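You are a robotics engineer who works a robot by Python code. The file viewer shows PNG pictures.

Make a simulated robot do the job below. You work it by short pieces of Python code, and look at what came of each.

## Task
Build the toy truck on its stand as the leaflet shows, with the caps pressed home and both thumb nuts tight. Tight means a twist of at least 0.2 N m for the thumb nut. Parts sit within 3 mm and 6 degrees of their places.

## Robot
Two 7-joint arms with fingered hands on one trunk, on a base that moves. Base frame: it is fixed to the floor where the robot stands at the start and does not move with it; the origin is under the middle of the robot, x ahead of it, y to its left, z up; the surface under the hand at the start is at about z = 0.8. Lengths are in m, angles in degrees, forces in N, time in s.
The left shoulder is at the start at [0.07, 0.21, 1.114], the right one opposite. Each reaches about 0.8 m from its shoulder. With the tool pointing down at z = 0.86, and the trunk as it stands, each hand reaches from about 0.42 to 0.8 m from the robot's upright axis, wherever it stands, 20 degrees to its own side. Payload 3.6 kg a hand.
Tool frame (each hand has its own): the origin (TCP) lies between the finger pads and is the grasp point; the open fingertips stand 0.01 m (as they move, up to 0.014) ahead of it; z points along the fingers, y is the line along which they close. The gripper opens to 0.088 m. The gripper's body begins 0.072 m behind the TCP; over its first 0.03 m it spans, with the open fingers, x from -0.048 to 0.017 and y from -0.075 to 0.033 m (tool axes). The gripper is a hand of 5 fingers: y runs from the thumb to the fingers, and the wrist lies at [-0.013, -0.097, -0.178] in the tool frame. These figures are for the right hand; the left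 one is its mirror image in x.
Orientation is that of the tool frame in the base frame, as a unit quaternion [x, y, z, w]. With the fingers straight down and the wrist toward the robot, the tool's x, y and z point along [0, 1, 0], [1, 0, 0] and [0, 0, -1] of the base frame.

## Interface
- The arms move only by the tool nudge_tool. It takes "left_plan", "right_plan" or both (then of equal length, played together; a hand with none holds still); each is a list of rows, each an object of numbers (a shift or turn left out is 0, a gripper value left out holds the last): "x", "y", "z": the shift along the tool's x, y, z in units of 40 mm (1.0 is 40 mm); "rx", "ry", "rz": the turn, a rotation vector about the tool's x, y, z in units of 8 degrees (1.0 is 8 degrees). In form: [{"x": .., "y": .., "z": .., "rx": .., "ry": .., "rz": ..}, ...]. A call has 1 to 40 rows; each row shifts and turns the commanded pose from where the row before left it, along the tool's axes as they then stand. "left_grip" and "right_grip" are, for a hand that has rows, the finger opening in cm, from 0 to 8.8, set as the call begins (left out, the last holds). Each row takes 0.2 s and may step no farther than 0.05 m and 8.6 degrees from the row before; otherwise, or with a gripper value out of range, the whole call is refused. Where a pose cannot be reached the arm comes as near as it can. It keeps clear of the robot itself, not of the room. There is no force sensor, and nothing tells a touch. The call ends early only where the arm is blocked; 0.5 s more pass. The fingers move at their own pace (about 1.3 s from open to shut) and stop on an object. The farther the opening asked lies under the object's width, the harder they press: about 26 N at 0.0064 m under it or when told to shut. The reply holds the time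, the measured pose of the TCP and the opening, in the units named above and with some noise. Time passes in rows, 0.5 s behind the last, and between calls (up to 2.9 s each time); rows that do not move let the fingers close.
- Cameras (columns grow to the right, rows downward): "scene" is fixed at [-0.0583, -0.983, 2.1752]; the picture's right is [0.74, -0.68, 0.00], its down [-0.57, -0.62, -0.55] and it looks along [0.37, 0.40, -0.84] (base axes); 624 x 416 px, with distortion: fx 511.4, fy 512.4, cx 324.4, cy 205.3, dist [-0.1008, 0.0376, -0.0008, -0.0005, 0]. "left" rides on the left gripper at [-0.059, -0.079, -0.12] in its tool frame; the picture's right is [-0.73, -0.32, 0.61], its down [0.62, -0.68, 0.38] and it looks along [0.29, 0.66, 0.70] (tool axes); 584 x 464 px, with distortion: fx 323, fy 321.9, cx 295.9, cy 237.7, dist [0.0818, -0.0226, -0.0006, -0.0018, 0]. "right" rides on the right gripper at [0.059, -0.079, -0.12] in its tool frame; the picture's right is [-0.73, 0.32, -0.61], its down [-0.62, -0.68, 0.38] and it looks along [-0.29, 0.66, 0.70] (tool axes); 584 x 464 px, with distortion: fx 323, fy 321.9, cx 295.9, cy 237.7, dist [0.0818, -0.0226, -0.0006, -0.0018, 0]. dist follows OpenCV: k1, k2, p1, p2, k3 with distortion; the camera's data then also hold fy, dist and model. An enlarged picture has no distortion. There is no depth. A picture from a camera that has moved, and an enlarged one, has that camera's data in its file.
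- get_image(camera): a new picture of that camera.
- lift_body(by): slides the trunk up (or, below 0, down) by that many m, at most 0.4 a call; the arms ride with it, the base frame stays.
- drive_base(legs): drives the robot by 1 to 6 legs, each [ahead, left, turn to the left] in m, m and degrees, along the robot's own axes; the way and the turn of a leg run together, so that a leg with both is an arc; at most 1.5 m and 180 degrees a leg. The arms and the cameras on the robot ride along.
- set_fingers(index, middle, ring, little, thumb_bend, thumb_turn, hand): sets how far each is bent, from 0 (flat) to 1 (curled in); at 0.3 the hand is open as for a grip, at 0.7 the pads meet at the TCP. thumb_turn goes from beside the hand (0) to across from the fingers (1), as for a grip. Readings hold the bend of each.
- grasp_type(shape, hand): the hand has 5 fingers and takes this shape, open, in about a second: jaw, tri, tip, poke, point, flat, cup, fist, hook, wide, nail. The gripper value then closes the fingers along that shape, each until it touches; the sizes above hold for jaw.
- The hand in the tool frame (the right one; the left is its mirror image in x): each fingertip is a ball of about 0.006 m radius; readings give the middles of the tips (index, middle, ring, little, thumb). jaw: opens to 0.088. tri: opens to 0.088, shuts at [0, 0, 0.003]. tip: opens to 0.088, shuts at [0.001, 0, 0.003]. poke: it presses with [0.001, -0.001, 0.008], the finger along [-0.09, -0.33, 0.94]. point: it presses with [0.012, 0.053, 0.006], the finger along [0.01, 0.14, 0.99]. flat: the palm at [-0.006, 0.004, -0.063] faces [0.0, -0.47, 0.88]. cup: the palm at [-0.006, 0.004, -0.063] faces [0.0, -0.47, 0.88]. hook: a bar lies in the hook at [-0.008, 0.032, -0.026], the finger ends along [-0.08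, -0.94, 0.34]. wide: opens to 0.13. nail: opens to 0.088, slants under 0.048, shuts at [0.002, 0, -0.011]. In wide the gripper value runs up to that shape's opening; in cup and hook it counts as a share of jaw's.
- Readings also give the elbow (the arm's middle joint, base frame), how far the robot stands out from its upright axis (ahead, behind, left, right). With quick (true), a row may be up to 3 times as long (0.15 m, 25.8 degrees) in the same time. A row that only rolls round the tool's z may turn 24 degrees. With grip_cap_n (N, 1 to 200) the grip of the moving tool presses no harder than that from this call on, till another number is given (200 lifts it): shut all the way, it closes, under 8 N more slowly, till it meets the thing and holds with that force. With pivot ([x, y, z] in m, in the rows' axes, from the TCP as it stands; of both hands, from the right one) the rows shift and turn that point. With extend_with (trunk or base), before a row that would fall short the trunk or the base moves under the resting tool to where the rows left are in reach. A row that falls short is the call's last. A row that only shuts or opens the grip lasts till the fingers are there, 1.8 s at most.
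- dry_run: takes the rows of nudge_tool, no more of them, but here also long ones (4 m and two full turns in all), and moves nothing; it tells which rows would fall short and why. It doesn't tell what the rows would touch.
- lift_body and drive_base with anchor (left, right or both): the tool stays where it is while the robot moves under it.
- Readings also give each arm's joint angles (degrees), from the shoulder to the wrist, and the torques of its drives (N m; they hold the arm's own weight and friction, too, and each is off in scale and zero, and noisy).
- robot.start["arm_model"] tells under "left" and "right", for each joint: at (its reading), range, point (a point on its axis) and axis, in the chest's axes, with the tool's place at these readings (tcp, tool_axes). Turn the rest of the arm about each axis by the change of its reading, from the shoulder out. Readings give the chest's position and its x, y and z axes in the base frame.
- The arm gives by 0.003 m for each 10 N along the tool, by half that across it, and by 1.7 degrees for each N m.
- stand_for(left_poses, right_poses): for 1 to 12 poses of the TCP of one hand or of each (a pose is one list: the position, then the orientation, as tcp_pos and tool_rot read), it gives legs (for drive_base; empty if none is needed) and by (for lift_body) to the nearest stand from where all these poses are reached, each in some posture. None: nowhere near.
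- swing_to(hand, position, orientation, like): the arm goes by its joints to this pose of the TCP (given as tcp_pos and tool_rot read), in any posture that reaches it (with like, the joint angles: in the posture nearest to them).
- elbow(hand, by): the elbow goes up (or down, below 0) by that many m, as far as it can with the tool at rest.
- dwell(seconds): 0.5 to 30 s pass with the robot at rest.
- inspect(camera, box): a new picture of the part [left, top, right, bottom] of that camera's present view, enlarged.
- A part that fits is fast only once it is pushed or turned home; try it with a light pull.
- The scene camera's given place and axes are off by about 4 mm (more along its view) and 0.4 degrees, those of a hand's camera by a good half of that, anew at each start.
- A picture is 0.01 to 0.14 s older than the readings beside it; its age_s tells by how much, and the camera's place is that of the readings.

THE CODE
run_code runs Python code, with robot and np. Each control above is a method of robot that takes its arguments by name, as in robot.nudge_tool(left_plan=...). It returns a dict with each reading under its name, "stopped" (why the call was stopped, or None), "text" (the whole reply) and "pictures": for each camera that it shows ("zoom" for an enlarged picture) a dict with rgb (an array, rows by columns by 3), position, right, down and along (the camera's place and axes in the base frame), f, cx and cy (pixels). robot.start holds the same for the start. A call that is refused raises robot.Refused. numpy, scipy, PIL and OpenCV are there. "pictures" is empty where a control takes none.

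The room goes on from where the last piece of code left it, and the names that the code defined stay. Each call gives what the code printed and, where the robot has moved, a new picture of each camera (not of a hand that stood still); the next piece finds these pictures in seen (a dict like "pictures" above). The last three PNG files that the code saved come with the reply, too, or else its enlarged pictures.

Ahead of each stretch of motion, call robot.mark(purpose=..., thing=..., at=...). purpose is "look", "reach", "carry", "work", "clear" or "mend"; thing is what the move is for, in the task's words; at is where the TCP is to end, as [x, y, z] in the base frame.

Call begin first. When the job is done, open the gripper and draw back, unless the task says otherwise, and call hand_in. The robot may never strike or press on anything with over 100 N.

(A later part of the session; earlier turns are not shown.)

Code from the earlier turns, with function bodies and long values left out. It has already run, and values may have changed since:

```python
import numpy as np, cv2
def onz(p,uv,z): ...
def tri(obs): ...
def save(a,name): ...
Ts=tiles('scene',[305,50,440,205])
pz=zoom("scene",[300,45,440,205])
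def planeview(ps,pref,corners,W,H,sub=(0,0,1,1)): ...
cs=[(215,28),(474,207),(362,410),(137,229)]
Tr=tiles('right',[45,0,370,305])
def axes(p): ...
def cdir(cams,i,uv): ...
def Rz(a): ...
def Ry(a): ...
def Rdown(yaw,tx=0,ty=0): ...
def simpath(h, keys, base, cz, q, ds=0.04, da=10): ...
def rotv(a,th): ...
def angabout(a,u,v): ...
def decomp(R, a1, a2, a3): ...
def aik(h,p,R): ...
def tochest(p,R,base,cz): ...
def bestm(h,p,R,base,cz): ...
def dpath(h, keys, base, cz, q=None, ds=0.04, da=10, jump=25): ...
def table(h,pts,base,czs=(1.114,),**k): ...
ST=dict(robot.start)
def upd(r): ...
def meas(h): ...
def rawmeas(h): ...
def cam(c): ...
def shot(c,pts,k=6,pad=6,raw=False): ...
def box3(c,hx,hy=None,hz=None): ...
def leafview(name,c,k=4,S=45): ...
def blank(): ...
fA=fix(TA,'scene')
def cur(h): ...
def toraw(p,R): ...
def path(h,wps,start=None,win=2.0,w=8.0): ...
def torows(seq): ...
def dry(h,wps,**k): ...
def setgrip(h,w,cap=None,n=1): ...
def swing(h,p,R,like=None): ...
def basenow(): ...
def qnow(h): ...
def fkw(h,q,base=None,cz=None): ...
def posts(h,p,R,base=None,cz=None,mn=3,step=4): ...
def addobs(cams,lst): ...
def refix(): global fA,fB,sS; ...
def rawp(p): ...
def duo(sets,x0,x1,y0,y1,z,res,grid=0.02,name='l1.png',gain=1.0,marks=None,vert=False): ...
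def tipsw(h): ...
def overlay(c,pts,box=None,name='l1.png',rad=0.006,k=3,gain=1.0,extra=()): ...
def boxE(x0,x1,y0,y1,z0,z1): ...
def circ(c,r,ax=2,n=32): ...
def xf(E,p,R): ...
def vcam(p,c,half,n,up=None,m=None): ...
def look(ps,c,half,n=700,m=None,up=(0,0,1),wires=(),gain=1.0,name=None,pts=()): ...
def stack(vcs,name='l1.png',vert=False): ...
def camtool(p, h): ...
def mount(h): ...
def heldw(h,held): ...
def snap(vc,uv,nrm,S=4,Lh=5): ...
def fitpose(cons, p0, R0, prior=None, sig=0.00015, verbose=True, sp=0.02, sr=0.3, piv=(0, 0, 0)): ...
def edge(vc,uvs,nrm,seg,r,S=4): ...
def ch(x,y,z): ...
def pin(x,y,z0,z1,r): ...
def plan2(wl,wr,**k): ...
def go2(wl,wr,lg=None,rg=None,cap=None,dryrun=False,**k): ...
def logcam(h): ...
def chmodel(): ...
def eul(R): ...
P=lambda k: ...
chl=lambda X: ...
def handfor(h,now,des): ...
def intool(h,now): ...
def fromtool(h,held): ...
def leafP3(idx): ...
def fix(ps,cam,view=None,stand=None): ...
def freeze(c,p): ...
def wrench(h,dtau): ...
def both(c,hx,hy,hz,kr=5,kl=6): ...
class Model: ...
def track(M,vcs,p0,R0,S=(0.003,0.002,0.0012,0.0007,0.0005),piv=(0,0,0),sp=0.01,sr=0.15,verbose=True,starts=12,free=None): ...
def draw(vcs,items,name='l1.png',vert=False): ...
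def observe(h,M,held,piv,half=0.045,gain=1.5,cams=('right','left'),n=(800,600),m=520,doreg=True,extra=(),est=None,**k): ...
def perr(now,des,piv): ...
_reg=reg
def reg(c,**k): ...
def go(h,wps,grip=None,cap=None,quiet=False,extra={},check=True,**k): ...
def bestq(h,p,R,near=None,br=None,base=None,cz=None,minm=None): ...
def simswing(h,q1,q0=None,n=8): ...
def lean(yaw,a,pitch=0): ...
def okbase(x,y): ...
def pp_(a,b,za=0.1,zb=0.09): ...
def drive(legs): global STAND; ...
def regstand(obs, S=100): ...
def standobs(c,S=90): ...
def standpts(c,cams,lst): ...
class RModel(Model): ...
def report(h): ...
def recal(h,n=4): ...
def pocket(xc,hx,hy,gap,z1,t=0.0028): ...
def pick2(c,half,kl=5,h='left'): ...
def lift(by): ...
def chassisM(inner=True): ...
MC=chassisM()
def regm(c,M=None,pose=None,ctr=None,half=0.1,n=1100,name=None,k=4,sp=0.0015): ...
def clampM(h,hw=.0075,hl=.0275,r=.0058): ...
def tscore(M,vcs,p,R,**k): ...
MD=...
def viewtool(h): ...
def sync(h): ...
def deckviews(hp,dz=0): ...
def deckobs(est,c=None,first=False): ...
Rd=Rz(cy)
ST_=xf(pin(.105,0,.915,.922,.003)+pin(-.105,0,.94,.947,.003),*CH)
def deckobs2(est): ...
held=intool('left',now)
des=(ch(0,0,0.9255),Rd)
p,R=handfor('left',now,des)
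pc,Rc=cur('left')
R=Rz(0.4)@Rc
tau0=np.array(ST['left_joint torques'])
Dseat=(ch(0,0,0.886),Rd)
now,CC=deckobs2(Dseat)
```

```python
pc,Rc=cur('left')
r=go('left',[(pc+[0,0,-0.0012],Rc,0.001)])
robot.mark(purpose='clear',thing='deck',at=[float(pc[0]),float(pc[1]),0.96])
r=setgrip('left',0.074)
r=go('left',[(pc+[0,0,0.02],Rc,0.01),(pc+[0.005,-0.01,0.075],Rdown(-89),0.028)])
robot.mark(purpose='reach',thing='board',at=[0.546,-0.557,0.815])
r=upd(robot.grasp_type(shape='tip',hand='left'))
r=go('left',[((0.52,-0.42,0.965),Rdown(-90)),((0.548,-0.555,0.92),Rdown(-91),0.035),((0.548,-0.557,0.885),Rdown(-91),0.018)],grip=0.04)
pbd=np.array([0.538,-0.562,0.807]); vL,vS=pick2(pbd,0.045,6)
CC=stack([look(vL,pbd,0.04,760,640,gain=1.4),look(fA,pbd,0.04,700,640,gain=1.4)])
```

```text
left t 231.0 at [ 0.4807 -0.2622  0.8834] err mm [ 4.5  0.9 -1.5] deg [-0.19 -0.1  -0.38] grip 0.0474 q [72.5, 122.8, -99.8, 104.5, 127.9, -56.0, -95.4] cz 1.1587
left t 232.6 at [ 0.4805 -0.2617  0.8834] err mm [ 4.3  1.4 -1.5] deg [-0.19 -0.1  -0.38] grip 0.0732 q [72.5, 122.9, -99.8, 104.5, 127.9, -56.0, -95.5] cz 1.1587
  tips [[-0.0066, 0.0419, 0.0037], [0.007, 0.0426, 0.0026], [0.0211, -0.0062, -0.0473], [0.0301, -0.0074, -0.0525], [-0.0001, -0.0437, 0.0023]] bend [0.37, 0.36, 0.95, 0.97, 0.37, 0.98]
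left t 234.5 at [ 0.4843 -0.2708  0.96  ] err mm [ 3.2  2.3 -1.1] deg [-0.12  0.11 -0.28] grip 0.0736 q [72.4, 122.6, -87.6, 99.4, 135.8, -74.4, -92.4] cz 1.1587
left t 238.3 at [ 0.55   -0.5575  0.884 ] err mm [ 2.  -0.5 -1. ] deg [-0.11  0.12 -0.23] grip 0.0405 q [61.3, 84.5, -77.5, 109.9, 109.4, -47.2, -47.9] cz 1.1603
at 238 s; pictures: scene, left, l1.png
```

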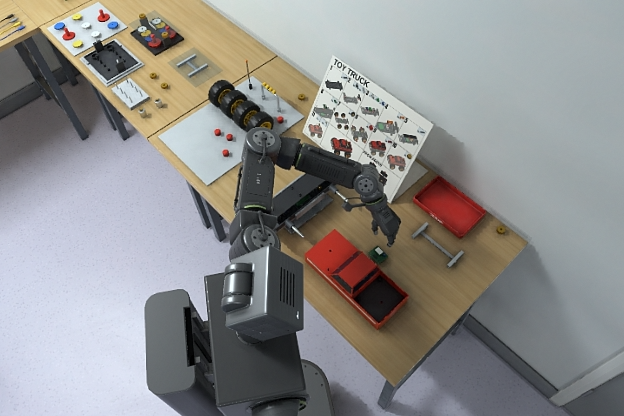

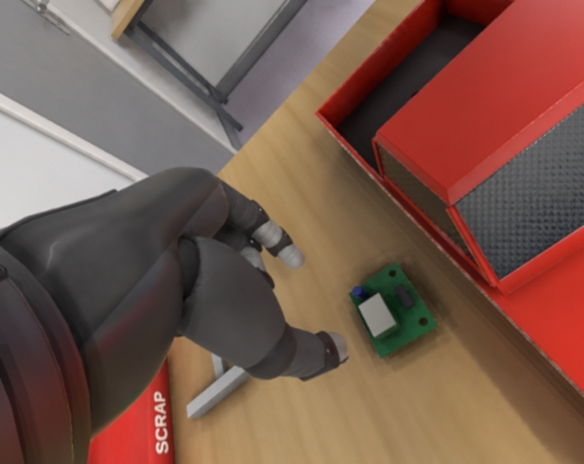

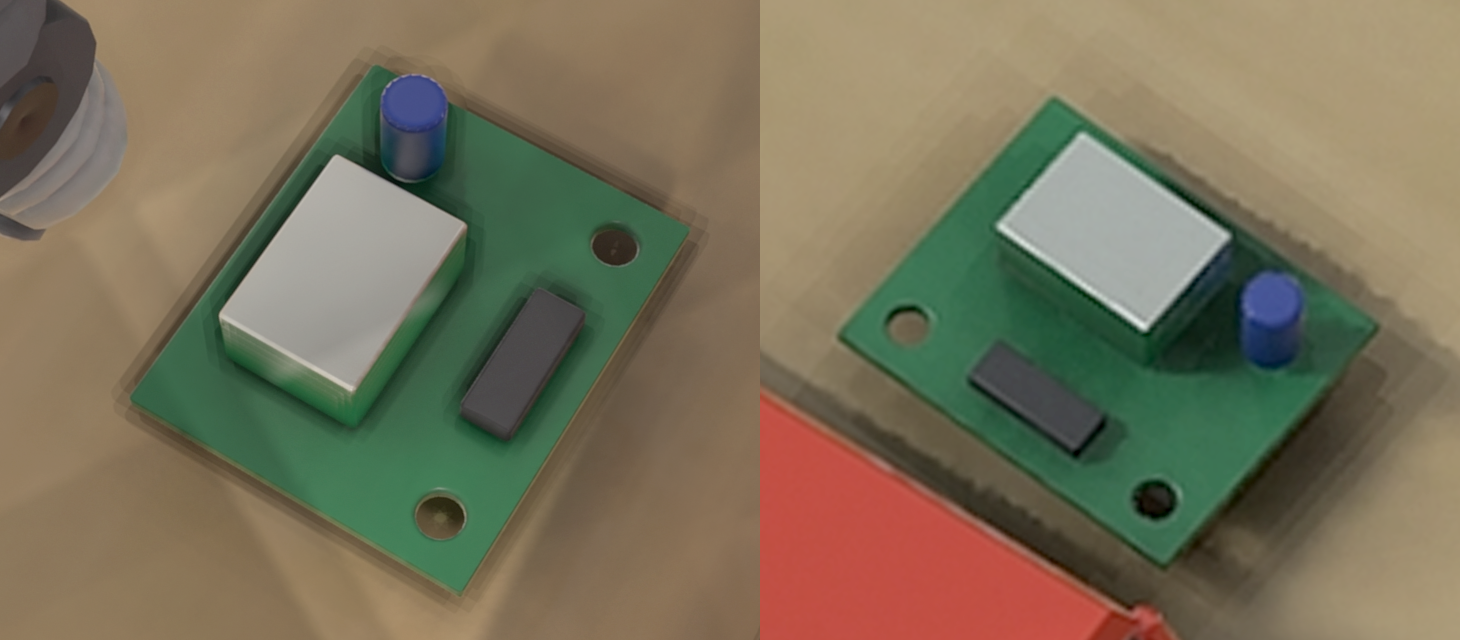

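```python
a,b=CC
pairs={'h1':((440,514),(909,325)),'h2':((615,244),(1156,500)),'c1':((459,594),(838,335)),'c2':((690,231),(1166,563)),'c3':((375,65),(1379,324)),'c4':((131,400),(1053,96)),
'k1':((353,391),(997,228)),'k2':((466,225),(1146,329)),'k3':((337,155),(1232,236)),'k4':((219,318),(1083,133)),'cap':((414,103),(1273,292))}
flat=['h1','h2','c1','c2','c3','c4']
Xs={k:onz(b,np.array(pairs[k][1])-b['off'],0.8075) for k in flat}
_reg('left',pts=[(cdir(CC,0,pairs[k][0]),Xs[k]) for k in flat],leaf=False,sp=0.002)
vL=fix(vL,'left'); a2=dict(a,**{k:vL[0][k] for k in('position',)}); Rr=axes(vL[0])@axes(a['par']).T
for k in('right','down','along'): a2[k]=Rr@a[k]
X={k:tri([(a2,u),(b,np.array(v)-b['off'])])[0] for k,(u,v) in pairs.items()}
o=(X['h1']+X['h2'])/2; d=X['h1']-X['h2']; yb=np.degrees(np.arctan2(d[1],d[0]))-90; print(o,yb)
for k in X: print(k,np.round(Rz(yb).T@(X[k]-o)*1e3,1),end='; ')
blank()
```

```text
reg left [-0.36  2.37  0.6  -0.04 -0.01 -0.02] cost 13.9
[ 0.5229 -0.5618  0.8077] -3.436471744469685
h1 [-0.  18.   0.1]; h2 [  0.  -18.   -0.1]; c1 [-5.7 23.9 -0.9]; c2 [ -5.8 -23.8  -0.2]; c3 [ 33.6 -23.8  -0.2]; c4 [33.5 23.9 -0.1]; k1 [12.1 14.8  9.6]; k2 [12.2 -6.7 10. ]; k3 [27.7 -6.9  9.8]; k4 [27.9 14.9  9.3]; cap [ 24.  -15.6  11.6];
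at 238 s; pictures: l1.png
```

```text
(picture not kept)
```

```python
MP=Model().box(-.006,.034,-.024,.024,-.0016,0,skip=(2,)).box(.012,.028,-.007,.015,0,.0098).ring((0,.018,0),.0026,n=30).ring((0,-.018,0),.0026,n=30).tube((.024,-.0156,0.001),(.024,-.0156,.011),.0034,5)
est=(np.array([0.5229,-0.5618,0.8075]),Rz(yb))
CC=[look(vL,pbd,0.04,600,520,gain=1.4),look(fA,pbd,0.04,560,520,gain=1.4)]
now=track(MP,CC,*est,sp=[.002,.002,.0003],sr=[.01,.01,.05],starts=4); sync('left')
Rg=Rdown(eul(now[1])[2]-90); g=now[0]+now[1]@[0.015,0,0]+[0,0,-0.0008+0.0006+0.0035]+Rg@[0,0.002,0]
r=go('left',[(g+[0,0,0.05],Rg,0.01),(g+[0,0,0.02],Rg,0.015),(g,Rg,0.006)],grip=0.061)
print(ST['left_fingertips'][0],ST['left_fingertips'][4])
v0=shot('left',box3(pbd,0.035,0.04,0.015),k=5); b0=look(v0,pbd,0.04,600,520,gain=1.4); n0=track(MP,[b0],*now,sp=.003,sr=.002,starts=8)
print('tool relative to board',n0[1].T@(viewtool('left')-n0[0]))
draw(CC,[(MP,*now)]); draw([b0],[(MP,*n0)]); _=stack([CC[0],b0])
```

```text
track dp [0.  0.  0.2] +- [0.1 0.1 0.2] drot [-0.2  0.2 -0.2] +- [0.4 0.4 0.2] score [0.74 0.73]
sync left [ 4.   1.  -1.1]
left t 240.9 at [ 0.5353 -0.5652  0.8113] err mm [-2.5 -0.4  0.3] deg [-0.24 -0.22 -0.1 ] grip 0.0604 q [59.8, 79.6, -87.9, 106.2, 109.2, -37.3, -55.0] cz 1.159
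[0.0001, 0.0363, 0.0024] [-0.0003, -0.0372, 0.0026]
track dp [-0.9 -1.3 -1. ] +- [0.2 0.4 0.6] drot [ 0. -0. -0.] +- [0.2 0.2 0.2] score [0.56]
tool relative to board [ 0.0144 -0.0004  0.0034]
at 241 s; pictures: scene, left, l1.png
```

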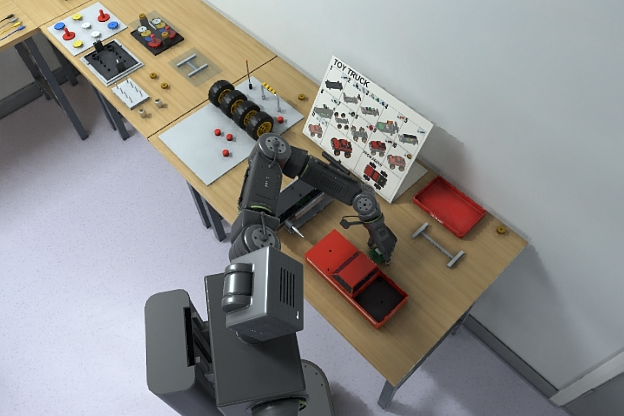

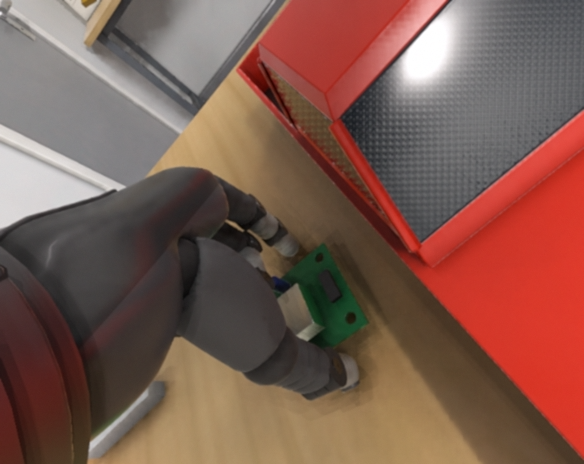

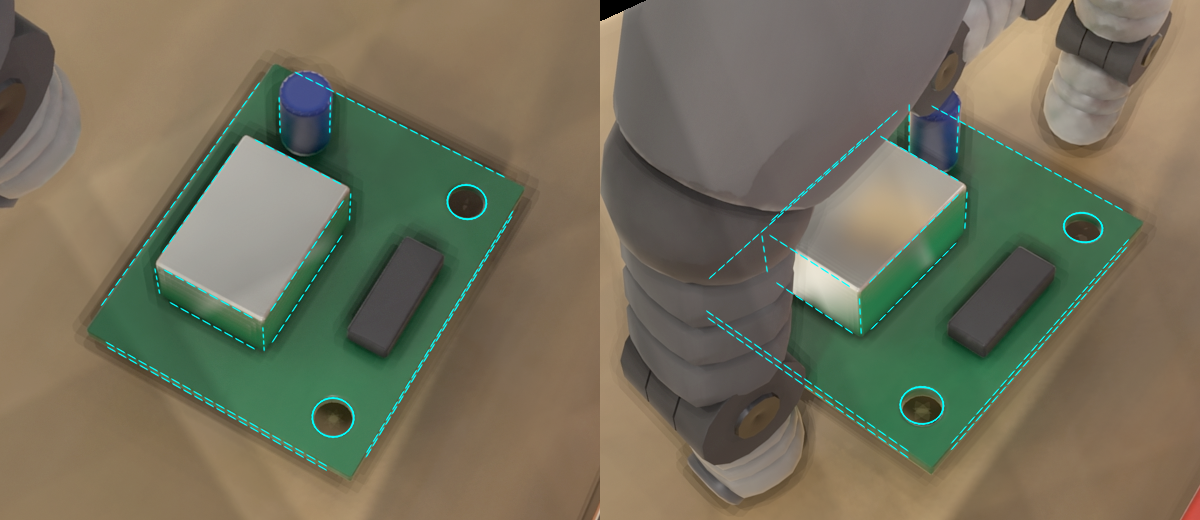

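```python
r=setgrip('left',0.0428); held=intool('left',now)
robot.mark(purpose='carry',thing='board',at=[0.4866,-0.2665,0.898])
r=go('left',[(g+[0,0,0.012],Rg,0.006),(g+[0.002,0,0.06],Rg,0.02)]); print(ST['left_fingertips'][0],ST['left_fingertips'][4])
hp,hR=fromtool('left',held); vL,vS=pick2(hp+hR@[.014,0,0],0.045)
CC=[look(vL,hp+hR@[.014,0,0],0.04,600,520,gain=1.4),look(vS,hp+hR@[.014,0,0],0.04,560,520,gain=1.4)]
now=track(MP,CC[:1],hp,hR,sp=.004,sr=.08,starts=30,piv=(.014,0,0)); _=draw(CC,[(MP,*now)])
```

```text
left t 242.5 at [ 0.5365 -0.5671  0.8123] err mm [-1.3 -2.3  1.3] deg [-0.24 -0.34 -0.1 ] grip 0.0319 q [59.9, 79.6, -87.8, 106.3, 109.1, -37.3, -54.8] cz 1.159
  tips [[-0.0017, 0.0169, 0.0016], [0.0073, -0.0026, -0.0462], [0.0202, -0.006, -0.0514], [0.03, -0.0079, -0.0563], [-0.0001, -0.0232, 0.0026]] bend [0.61, 0.97, 0.99, 1.0, 0.55, 1.0]
left t 244.4 at [ 0.5382 -0.5664  0.8708] err mm [-1.6 -1.6 -0.2] deg [-0.24 -0.22 -0.1 ] grip 0.042 q [64.5, 83.5, -83.0, 111.0, 108.9, -45.3, -49.4] cz 1.159
[0.0006, 0.0278, 0.0036] [-0.0002, -0.028, 0.0025]
track dp [ 0.3  2.6 -5.2] +- [1.2 1.2 2.5] drot [-6.6 -1.1 -6.1] +- [3.8 2.4 1.4] score [0.13]
at 244 s; pictures: scene, left, l1.png
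```

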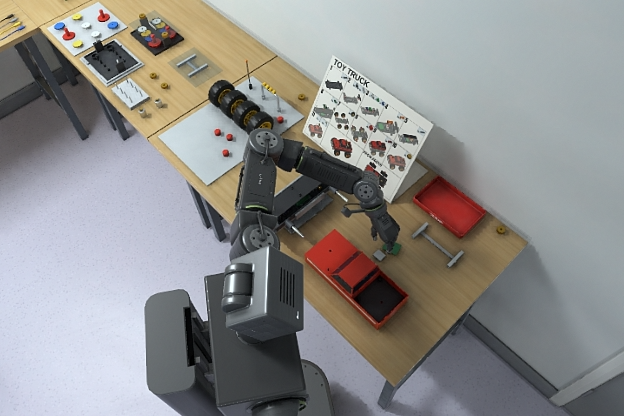

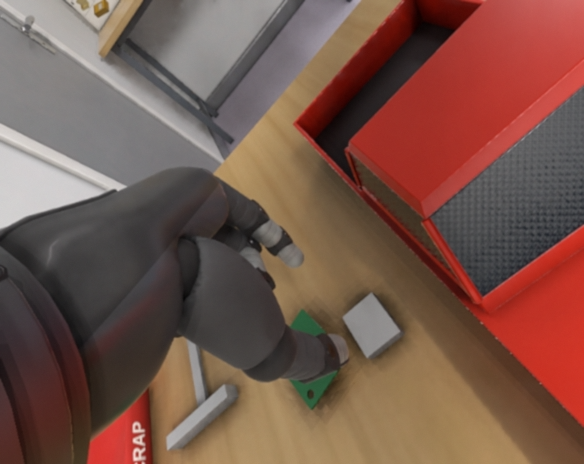

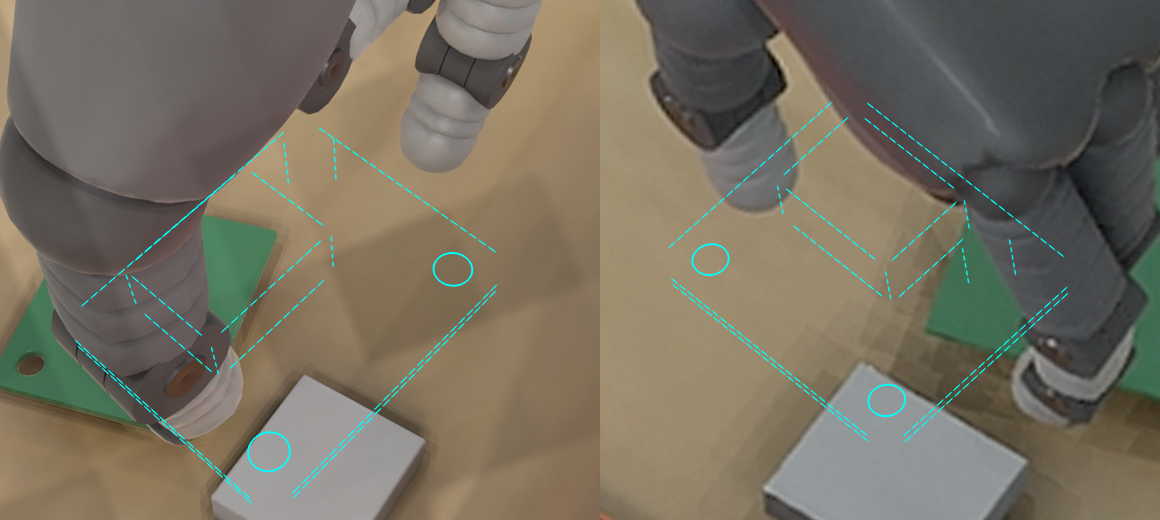

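```python
pq=np.array([0.575,-0.565,0.808]); vL,vS=pick2(pq,0.07)
CC=stack([look(vL,pq,0.06,700,600,gain=1.4),look(vS,pq,0.06,700,600,gain=1.4)])
```

```text
at 244 s; pictures: l1.png
```

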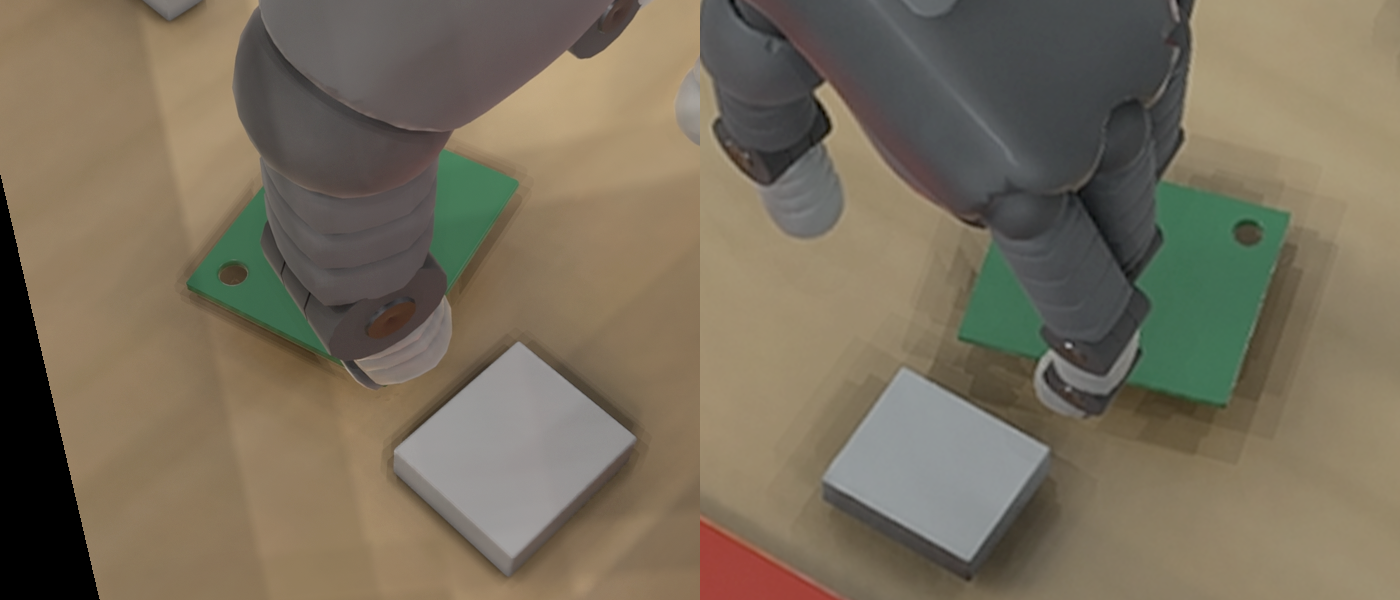

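```python
a,b=CC; zb=-.0016
cons=[(a,(188,286),(-.006,.024,zb)),(a,(232,272),(0,.018,zb)),(a,(519,181),(.034,-.024,zb)),(b,(1290,213),(-.006,-.024,zb)),(b,(1248,233),(0,-.018,zb)),(b,(1226,403),(.034,-.024,zb)),(b,(959,336),(.034,.024,zb))]
def tabp(p,R):
    z=[(p+R@np.array(q))[2]-0.7993 for q in[(.012,-.007,.0098),(.012,.015,.0098),(.028,.015,.0098),(.028,-.007,.0098),(.024,-.0156,.012),(-.006,.024,0),(-.006,-.024,0)]]
    return [min(z)/0.0003]
now=fitpose(cons,np.array([0.595,-0.555,0.809]),Rz(25)@Ry(180),sig=0.0005,prior=tabp,sp=0.05,sr=1); print(now[0],now[1])
print([round((now[0]+now[1]@np.array(q))[2]-0.7993,4) for q in[(.012,-.007,.0098),(.012,.015,.0098),(.028,.015,.0098),(.028,-.007,.0098),(.024,-.0156,.012),(-.006,.024,0),(-.006,-.024,0),(.034,.024,0),(.034,-.024,0)]])
print('rest',[onz(b,np.array(uv)-b['off'],0.806) for uv in[(903,367),(1050,451),(969,561),(823,481)]])
for v in CC: v['off']=np.zeros(2)
_=draw(CC,[xf(MP.W,*now)])
```

```text
fit dp [  2.26 -15.21   0.37] +- [0.36 0.33 0.57] drot [-3.22  1.83 -8.2 ] +- [1.54 1.58 0.82] res [1.0, 0.2, 1.32, 0.26, 0.37, 0.33, 0.97]
[ 0.5973 -0.5702  0.8094] [[-0.9564 -0.2898 -0.0359]
 [-0.2877  0.9562 -0.0537]
 [ 0.0499 -0.0411 -0.9979]]
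[np.float64(0.0012), np.float64(0.0003), np.float64(0.0011), np.float64(0.002), np.float64(-0.0001), np.float64(0.0088), np.float64(0.0108), np.float64(0.0108), np.float64(0.0127)]
rest [array([ 0.5512, -0.5506,  0.806 ]), array([ 0.5514, -0.5805,  0.806 ]), array([ 0.5262, -0.5807,  0.806 ]), array([ 0.5254, -0.5515,  0.806 ])]
at 244 s; pictures: l1.png
```

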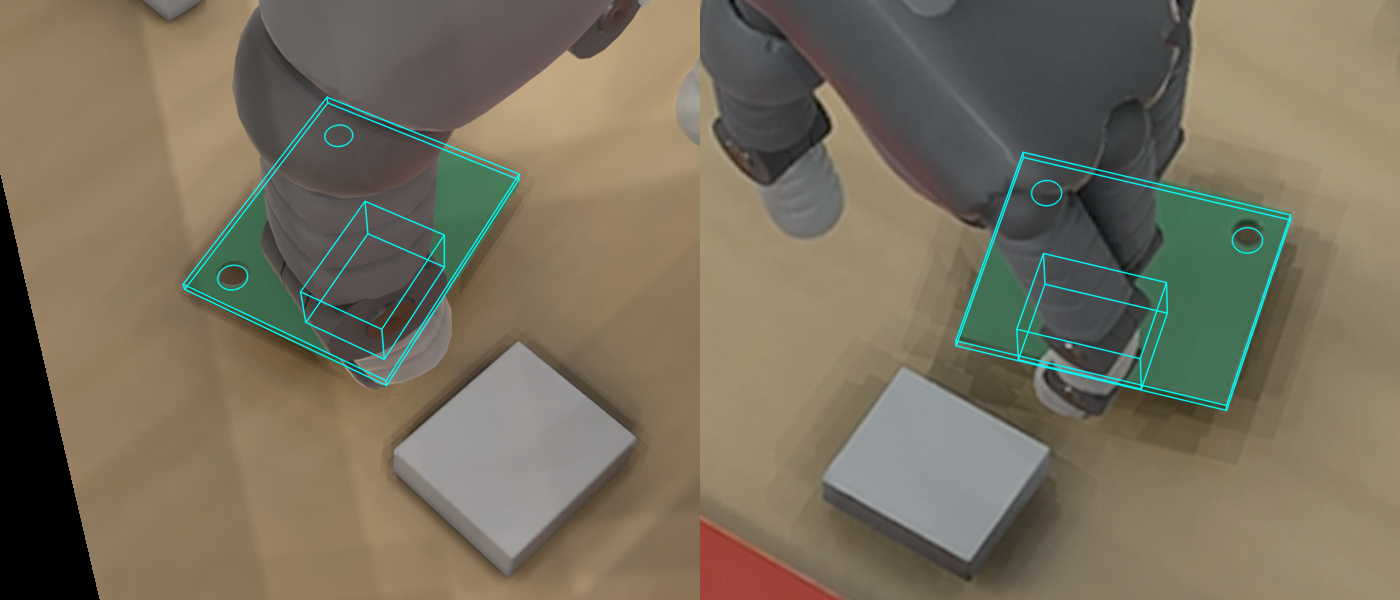

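```python
import time, inspect as _ins
r=robot.get_image(camera='scene'); 
from PIL import Image
Image.fromarray(r['pictures']['scene']['rgb']).resize((1248,832),Image.LANCZOS).save('a.png')
r=robot.get_image(camera='left'); 
Image.fromarray(r['pictures']['left']['rgb']).resize((1168,928),Image.LANCZOS).save('b.png')
print(r['text'][:2000])
```

```text
taken
at 244 s; pictures: a.png, b.png
```

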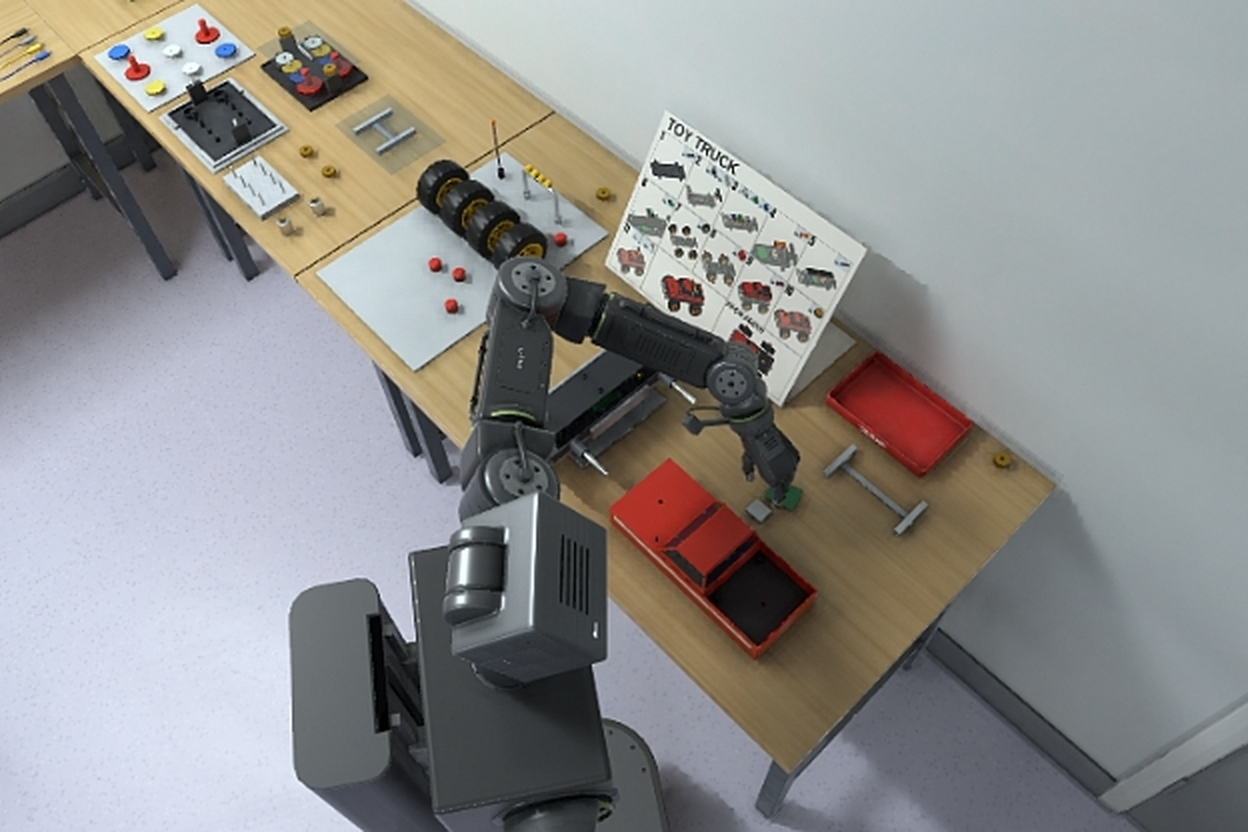

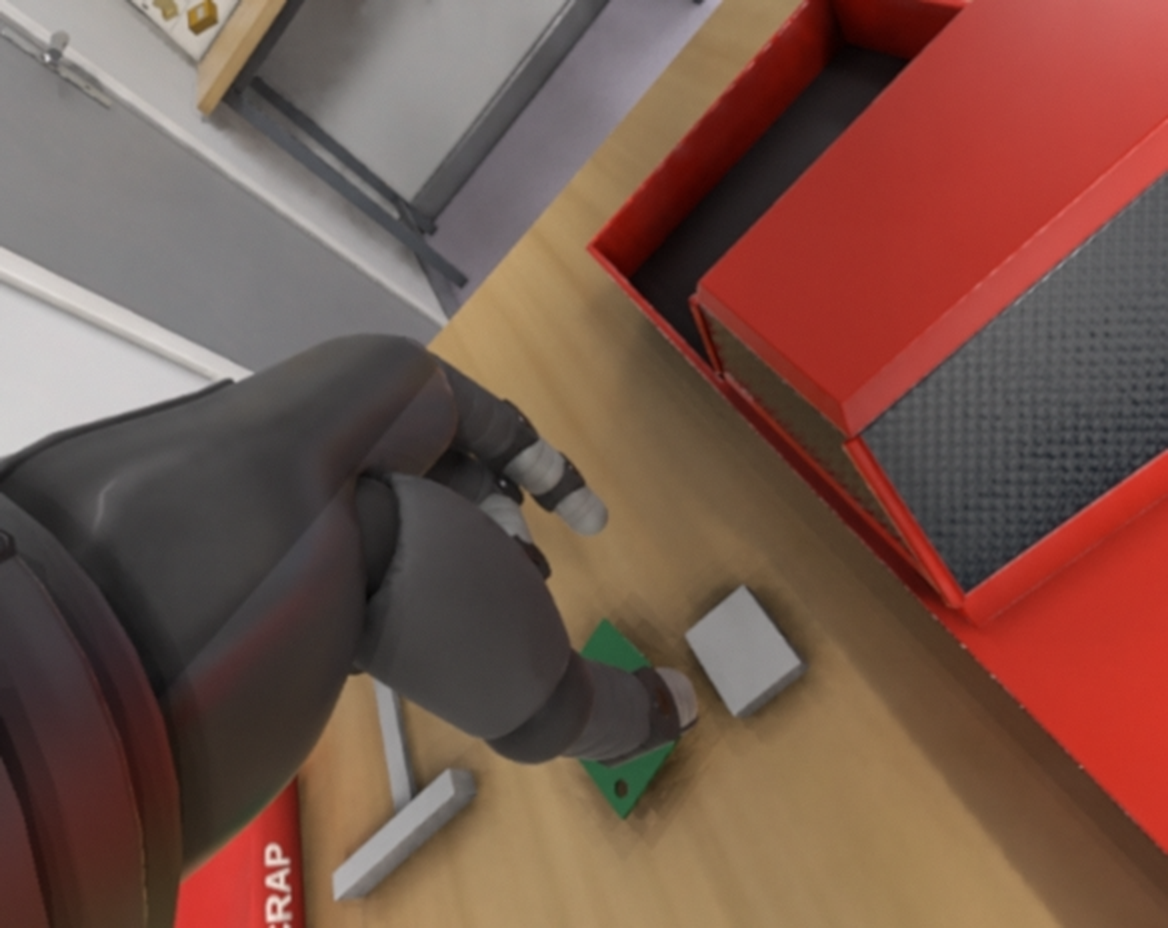

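```python
import types
names=[k for k,v in globals().items() if not k.startswith('_') and not isinstance(v,(types.FunctionType,types.ModuleType,type))]
print(names[-120:])
print(ST['left'] if 'left' in ST else ST.keys())
blank()
```

```text
['fR_', 'CC2', 'CH', 'W_', 'wl', 'wr', 'pt', 'Rt', 'LOG', 'vR', 'vL', 'pc', 'Rc', 'cy', 'Rdes', 'pdes', 'R', 'FBseat', 'w', 'VC', 'ua', 'ub', 'dirs', 'u1', 'u2', 'n', 'Rp', 'tip', 'tgt', 'ballc', 'pp', 'T', 't', 'FROZEN', 'W3', 'tau0', 'RB', 'rb0', 'h2', 'hh', 'MRB', 'REGD', 'piv', 'des', 'now', 'e', 'RBseat', 'HP', 'tg', 'q1', 'mc', 'MM', 'est', 'yw', 'Rm', 'POCK', 'Mseat', 'JOBS', 'RES', 'out', 'hd', 'x', 'y', 'ma', 'mb', 'J2', 'SOBS', 'pb', 'vS', 'best', 'hx', 'hy', 'MB', 'Rb', 'ERR', 'PB', 'SV', 's0', 'pd', 'dL', 'hz', 'MS', 'Rs_', 'PS', 'MC', 'pcl', 'MK', 'hw', 'hl', 's', 'nows', 'n_', 'v0', 'Rk', 'KP', 'Kseat', 'bc', 'd0', 'MD', 'pL', 'NOM', 'key', 'C2', 'Rd', 'Rmid', 'MC2', 'ST_', 'Dseat', 'pbd', 'pairs', 'flat', 'Xs', 'a2', 'Rr', 'yb', 'MP', 'b0', 'n0', 'pq', 'zb']
dict_keys(['stopped', 'text', 't', 'left_tcp_pos', 'left_tool_rot', 'left_grip_width', 'left_shape', 'left_bend', 'left_fingertips', 'left_joint angles', 'left_joint torques', 'left_elbow', 'right_tcp_pos', 'right_tool_rot', 'right_grip_width', 'right_shape', 'right_bend', 'right_fingertips', 'right_joint angles', 'right_joint torques', 'right_elbow', 'trunk travel left (down, up)', 'robot x, y, heading', 'stands out', 'chest position', 'chest axes', 'pictures', 'arm_model', "right joints allow a turn about the tool's z of", "left joints allow a turn about the tool's z of", 'right hand out of reach, approached as far as the arm can'])
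at 244 s; pictures: l1.png
```

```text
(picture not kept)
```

```python
print(b0, n0, pbd)
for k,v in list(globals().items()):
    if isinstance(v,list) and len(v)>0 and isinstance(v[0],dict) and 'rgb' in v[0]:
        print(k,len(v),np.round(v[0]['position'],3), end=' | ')
print()
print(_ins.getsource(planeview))
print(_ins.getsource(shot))
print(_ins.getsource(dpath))
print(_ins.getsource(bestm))
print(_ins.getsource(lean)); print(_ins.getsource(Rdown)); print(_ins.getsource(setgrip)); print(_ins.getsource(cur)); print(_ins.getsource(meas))
blank()
```

```text
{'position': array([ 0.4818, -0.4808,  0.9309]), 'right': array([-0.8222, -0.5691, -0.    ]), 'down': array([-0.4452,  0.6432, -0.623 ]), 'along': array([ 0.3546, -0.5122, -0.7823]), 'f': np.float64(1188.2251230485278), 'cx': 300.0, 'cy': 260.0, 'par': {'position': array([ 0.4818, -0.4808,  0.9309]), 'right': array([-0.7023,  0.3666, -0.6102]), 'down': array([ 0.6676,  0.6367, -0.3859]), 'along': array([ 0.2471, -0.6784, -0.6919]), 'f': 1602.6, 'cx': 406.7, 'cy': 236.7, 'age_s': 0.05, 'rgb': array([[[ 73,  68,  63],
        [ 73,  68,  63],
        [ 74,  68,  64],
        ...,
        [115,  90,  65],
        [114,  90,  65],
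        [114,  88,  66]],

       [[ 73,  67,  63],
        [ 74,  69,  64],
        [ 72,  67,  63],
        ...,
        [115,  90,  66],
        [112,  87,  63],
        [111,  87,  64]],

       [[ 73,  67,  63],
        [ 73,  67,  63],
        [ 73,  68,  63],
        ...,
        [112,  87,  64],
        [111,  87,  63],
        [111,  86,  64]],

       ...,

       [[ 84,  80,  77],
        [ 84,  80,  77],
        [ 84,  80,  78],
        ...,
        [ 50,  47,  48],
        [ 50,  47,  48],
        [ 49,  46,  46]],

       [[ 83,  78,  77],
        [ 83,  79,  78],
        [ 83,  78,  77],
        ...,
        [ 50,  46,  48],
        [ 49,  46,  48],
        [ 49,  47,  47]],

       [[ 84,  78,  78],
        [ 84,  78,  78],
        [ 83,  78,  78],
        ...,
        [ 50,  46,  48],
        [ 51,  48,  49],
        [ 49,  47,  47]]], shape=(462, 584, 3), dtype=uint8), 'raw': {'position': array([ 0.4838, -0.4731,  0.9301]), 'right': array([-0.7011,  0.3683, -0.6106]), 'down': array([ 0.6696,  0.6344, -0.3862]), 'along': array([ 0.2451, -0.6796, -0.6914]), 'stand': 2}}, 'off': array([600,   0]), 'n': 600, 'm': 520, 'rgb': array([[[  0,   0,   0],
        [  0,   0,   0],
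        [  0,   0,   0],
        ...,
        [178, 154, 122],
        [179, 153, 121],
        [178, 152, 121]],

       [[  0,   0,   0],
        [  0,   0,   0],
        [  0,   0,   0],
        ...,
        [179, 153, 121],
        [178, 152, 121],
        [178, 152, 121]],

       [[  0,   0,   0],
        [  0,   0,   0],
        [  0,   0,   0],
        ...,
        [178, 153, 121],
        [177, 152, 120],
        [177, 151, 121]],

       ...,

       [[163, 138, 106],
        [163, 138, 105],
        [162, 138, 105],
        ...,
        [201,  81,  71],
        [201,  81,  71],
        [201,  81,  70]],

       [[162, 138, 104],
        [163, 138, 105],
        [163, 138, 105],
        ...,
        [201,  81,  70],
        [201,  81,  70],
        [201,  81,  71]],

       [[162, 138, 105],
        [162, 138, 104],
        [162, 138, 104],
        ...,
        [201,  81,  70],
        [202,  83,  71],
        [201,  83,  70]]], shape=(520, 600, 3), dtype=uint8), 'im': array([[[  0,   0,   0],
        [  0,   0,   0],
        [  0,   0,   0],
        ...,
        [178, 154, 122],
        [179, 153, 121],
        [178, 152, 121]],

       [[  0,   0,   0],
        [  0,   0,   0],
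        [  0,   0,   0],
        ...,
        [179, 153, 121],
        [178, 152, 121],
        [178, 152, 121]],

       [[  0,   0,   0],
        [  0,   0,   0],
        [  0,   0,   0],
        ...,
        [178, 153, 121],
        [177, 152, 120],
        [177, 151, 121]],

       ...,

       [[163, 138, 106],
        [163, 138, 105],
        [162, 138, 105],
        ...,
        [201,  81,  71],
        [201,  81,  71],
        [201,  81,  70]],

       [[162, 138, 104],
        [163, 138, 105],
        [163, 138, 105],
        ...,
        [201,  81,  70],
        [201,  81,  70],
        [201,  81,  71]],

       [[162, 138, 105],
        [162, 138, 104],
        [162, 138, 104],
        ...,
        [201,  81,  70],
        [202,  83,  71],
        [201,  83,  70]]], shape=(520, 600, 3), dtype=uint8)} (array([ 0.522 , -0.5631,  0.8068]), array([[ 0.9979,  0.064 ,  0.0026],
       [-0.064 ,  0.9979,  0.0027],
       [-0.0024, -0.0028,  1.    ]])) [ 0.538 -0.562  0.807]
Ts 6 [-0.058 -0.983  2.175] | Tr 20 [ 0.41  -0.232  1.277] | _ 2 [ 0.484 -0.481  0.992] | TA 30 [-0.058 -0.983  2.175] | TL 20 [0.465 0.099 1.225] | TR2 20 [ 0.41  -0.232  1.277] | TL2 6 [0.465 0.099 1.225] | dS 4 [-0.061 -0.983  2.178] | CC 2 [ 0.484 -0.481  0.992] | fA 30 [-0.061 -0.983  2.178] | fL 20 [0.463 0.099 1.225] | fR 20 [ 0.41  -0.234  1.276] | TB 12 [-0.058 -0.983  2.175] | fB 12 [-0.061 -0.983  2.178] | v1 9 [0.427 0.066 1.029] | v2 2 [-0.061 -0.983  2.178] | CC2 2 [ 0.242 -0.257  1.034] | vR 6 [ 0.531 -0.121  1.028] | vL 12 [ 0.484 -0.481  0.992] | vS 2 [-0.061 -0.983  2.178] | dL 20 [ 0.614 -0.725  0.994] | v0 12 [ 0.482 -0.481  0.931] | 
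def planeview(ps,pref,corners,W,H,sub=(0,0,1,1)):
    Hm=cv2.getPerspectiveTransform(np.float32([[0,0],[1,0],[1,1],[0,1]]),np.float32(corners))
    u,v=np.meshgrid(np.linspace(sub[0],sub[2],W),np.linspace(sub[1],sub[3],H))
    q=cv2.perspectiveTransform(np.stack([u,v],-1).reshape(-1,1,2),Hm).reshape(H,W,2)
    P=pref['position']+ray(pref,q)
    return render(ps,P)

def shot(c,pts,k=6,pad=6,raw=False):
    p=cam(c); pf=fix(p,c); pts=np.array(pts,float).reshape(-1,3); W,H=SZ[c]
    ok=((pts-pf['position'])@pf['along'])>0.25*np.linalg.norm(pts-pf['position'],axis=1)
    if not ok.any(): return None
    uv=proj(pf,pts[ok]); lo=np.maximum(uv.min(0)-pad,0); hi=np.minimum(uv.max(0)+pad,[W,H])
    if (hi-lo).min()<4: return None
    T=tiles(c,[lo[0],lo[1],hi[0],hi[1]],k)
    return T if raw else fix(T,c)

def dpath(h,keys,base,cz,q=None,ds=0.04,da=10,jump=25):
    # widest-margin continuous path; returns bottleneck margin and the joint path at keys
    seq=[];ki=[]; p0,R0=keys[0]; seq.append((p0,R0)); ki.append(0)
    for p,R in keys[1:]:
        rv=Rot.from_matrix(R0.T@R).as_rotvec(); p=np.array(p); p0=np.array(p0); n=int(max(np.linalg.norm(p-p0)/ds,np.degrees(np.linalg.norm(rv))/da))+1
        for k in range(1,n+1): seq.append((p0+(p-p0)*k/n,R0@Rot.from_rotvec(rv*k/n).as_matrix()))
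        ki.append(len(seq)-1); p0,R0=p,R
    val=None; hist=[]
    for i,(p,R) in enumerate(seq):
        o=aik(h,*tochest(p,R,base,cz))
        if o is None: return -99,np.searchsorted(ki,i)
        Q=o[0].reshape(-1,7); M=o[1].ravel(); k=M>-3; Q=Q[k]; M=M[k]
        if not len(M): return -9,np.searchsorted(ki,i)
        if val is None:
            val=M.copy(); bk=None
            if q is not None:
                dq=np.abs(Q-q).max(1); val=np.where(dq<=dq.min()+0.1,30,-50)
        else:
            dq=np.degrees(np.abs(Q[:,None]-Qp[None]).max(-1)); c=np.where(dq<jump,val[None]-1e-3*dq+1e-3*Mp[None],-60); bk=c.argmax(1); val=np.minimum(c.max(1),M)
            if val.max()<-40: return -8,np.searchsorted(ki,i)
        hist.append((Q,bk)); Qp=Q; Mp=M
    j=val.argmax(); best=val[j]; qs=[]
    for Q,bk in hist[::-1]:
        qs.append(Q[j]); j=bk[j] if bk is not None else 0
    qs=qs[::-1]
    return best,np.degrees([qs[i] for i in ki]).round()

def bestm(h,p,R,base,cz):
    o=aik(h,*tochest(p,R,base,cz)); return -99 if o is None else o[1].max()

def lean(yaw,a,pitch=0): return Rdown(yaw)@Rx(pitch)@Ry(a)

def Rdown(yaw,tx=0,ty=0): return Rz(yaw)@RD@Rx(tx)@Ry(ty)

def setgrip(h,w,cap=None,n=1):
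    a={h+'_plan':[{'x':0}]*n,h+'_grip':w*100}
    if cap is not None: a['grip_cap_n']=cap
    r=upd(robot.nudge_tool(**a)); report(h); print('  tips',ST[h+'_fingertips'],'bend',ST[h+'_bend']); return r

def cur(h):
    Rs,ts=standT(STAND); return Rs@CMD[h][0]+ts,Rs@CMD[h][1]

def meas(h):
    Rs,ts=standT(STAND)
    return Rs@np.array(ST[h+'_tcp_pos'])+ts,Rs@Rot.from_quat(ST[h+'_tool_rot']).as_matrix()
at 244 s; pictures: l1.png
```

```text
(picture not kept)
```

```python
c=n0[0]+n0[1]@np.array([0.014,0,0.003])
a=look(v0,c,0.038,n=700,gain=1.5); b=look(v0,c,0.038,n=700,gain=1.5,wires=[MP.wire(n0[0],n0[1],a['position'])])
stack([a,b],'a.png')
save(planeview(Tr,pz,cs,1500,1100),'b.png') if False else None
try:
    save(planeview(Ts,pz,cs,1500,1150),'b.png')
except Exception as e: print(e)
```

```text
at 244 s; pictures: a.png, b.png
```

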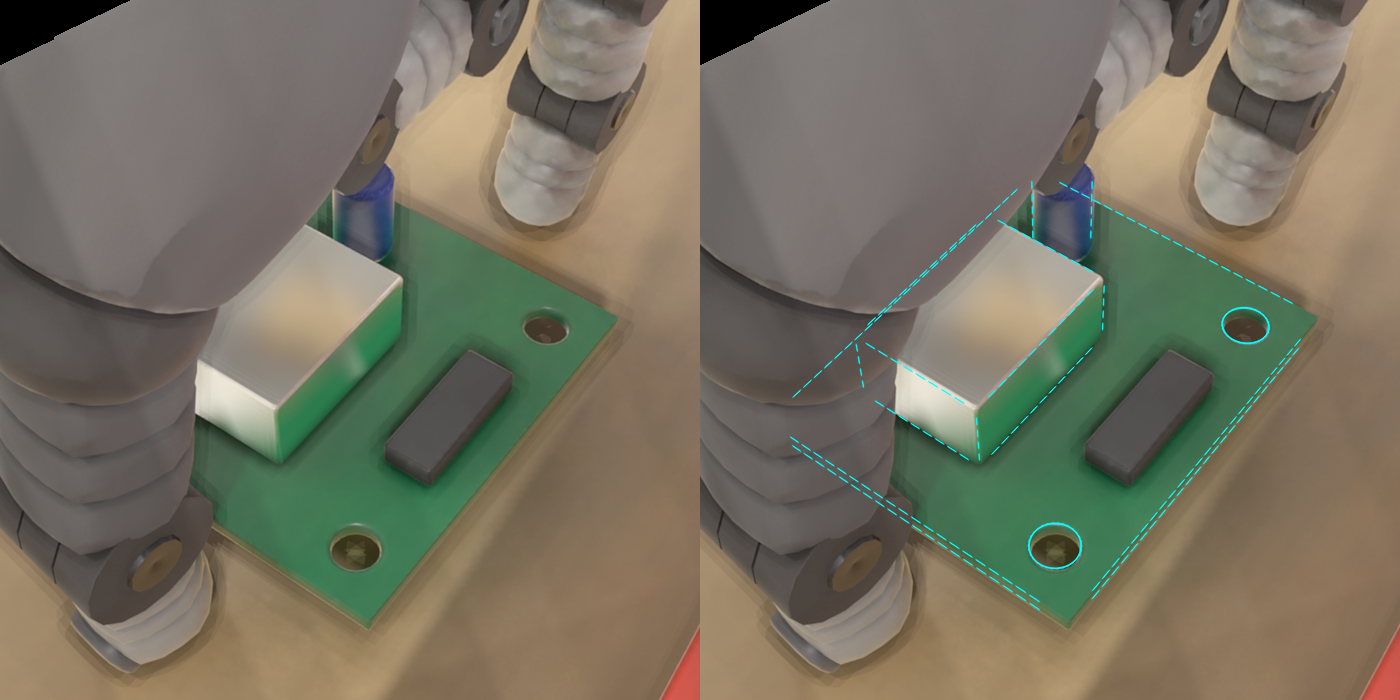

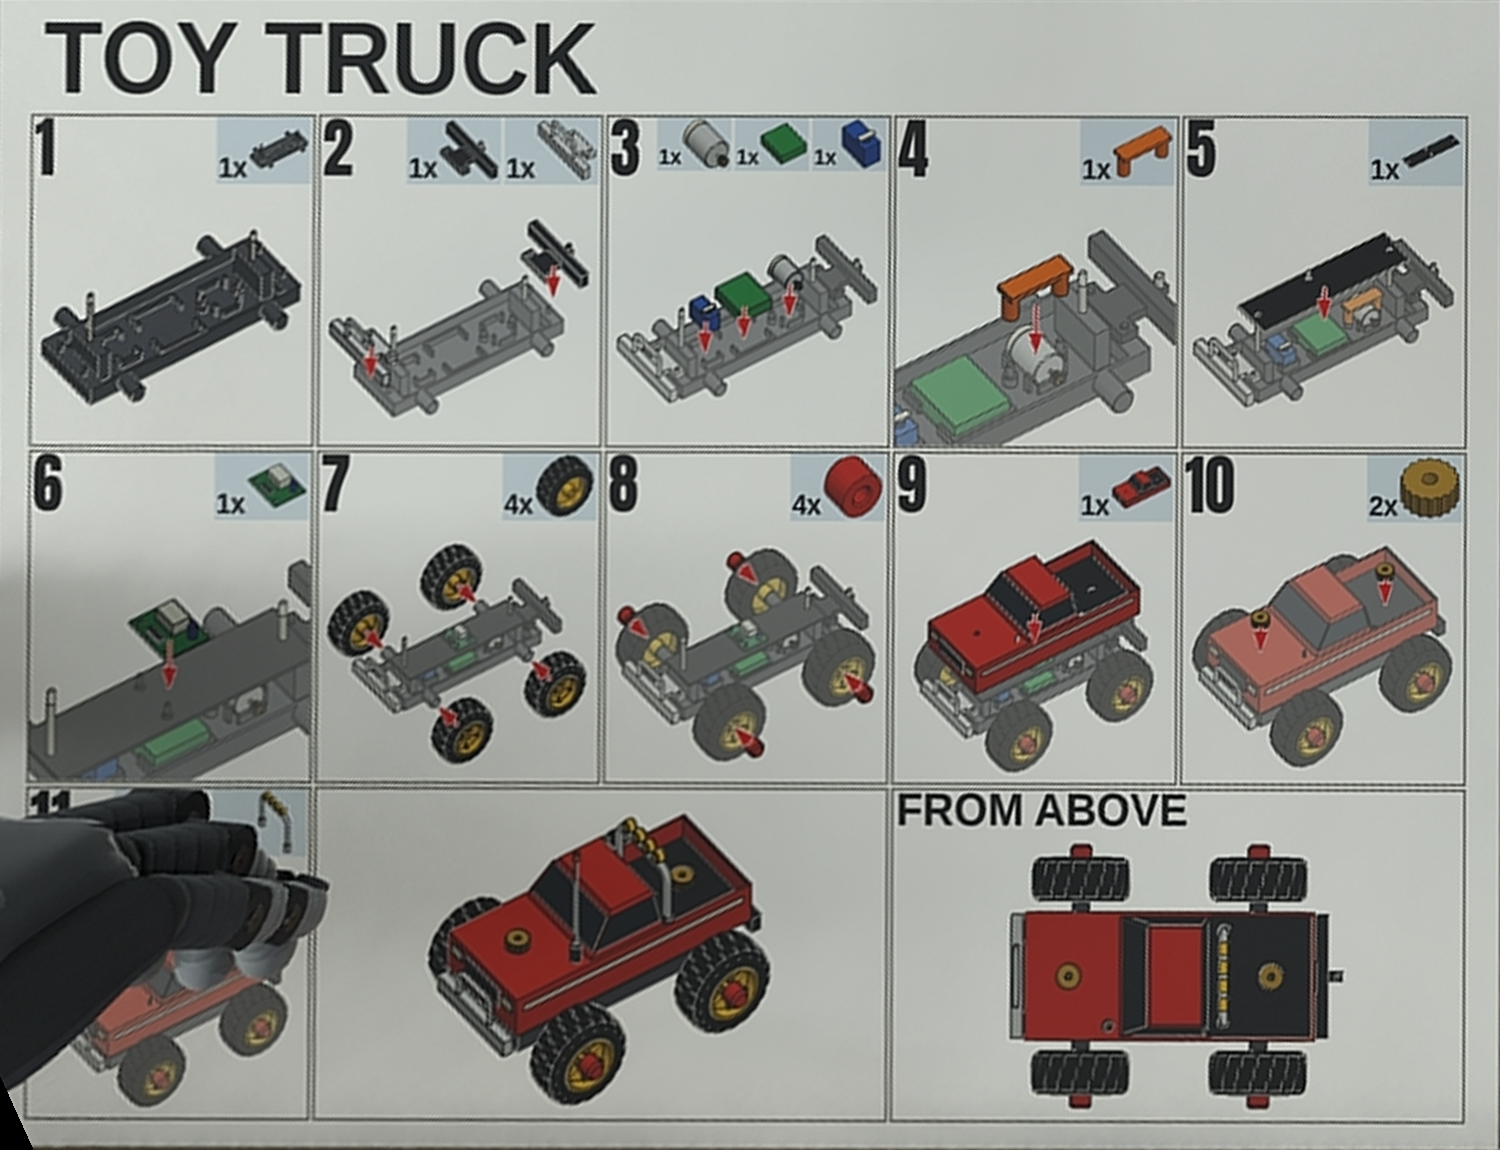

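```python
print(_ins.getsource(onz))
for z in [0.002,0.003]:
    print(z,[np.round(n0[1].T@(onz(a,uv,n0[0][2]+z)-n0[0])*1e3,1) for uv in [(385,449),(427,475),(512,374),(470,350)]])
print('base',np.round(n0[1].T@(onz(a,(430,486),n0[0][2])-n0[0])*1e3,1))
print(ST['left_fingertips'],ST['left_bend'],ST['left_grip_width'],ST['left_joint angles'],basenow())
print(meas('left'))
print(ST['left_tcp_pos'],ST['left_tool_rot'])
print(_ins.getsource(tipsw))
blank()
```

```text
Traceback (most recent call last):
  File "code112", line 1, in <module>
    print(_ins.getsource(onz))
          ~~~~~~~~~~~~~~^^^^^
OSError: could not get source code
at 244 s; pictures: none, as the robot has not moved
```

```python
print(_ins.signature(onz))
for z in [0.002,0.003]:
    print(z,[np.round(n0[1].T@(onz(a,uv,n0[0][2]+z)-n0[0])*1e3,1) for uv in [(385,449),(427,475),(512,374),(470,350)]])
print('base',np.round(n0[1].T@(onz(a,(430,486),n0[0][2])-n0[0])*1e3,1))
print(ST['left_fingertips'],ST['left_bend'],ST['left_grip_width'],ST['left_joint angles'],basenow())
print(meas('left'))
print(ST['left_tcp_pos'],ST['left_tool_rot'])
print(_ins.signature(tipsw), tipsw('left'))
blank()
```

```text
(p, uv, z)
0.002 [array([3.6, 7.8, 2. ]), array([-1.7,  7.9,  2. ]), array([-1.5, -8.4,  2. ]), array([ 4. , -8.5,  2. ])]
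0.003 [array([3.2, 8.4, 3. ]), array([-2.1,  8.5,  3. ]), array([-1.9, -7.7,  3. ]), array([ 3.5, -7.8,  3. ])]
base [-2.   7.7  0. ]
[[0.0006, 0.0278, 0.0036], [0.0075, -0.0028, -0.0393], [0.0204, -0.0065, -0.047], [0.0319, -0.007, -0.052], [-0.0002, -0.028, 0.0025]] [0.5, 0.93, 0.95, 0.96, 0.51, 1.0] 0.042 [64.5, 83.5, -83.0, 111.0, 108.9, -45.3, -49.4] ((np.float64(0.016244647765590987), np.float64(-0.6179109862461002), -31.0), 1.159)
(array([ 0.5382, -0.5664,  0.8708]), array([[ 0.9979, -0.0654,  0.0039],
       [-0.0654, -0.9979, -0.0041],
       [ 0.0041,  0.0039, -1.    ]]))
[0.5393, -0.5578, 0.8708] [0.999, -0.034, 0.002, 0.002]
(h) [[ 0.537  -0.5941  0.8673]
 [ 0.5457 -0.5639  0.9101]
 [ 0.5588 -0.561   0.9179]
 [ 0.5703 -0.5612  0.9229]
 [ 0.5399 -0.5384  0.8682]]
at 244 s; pictures: l1.png
```

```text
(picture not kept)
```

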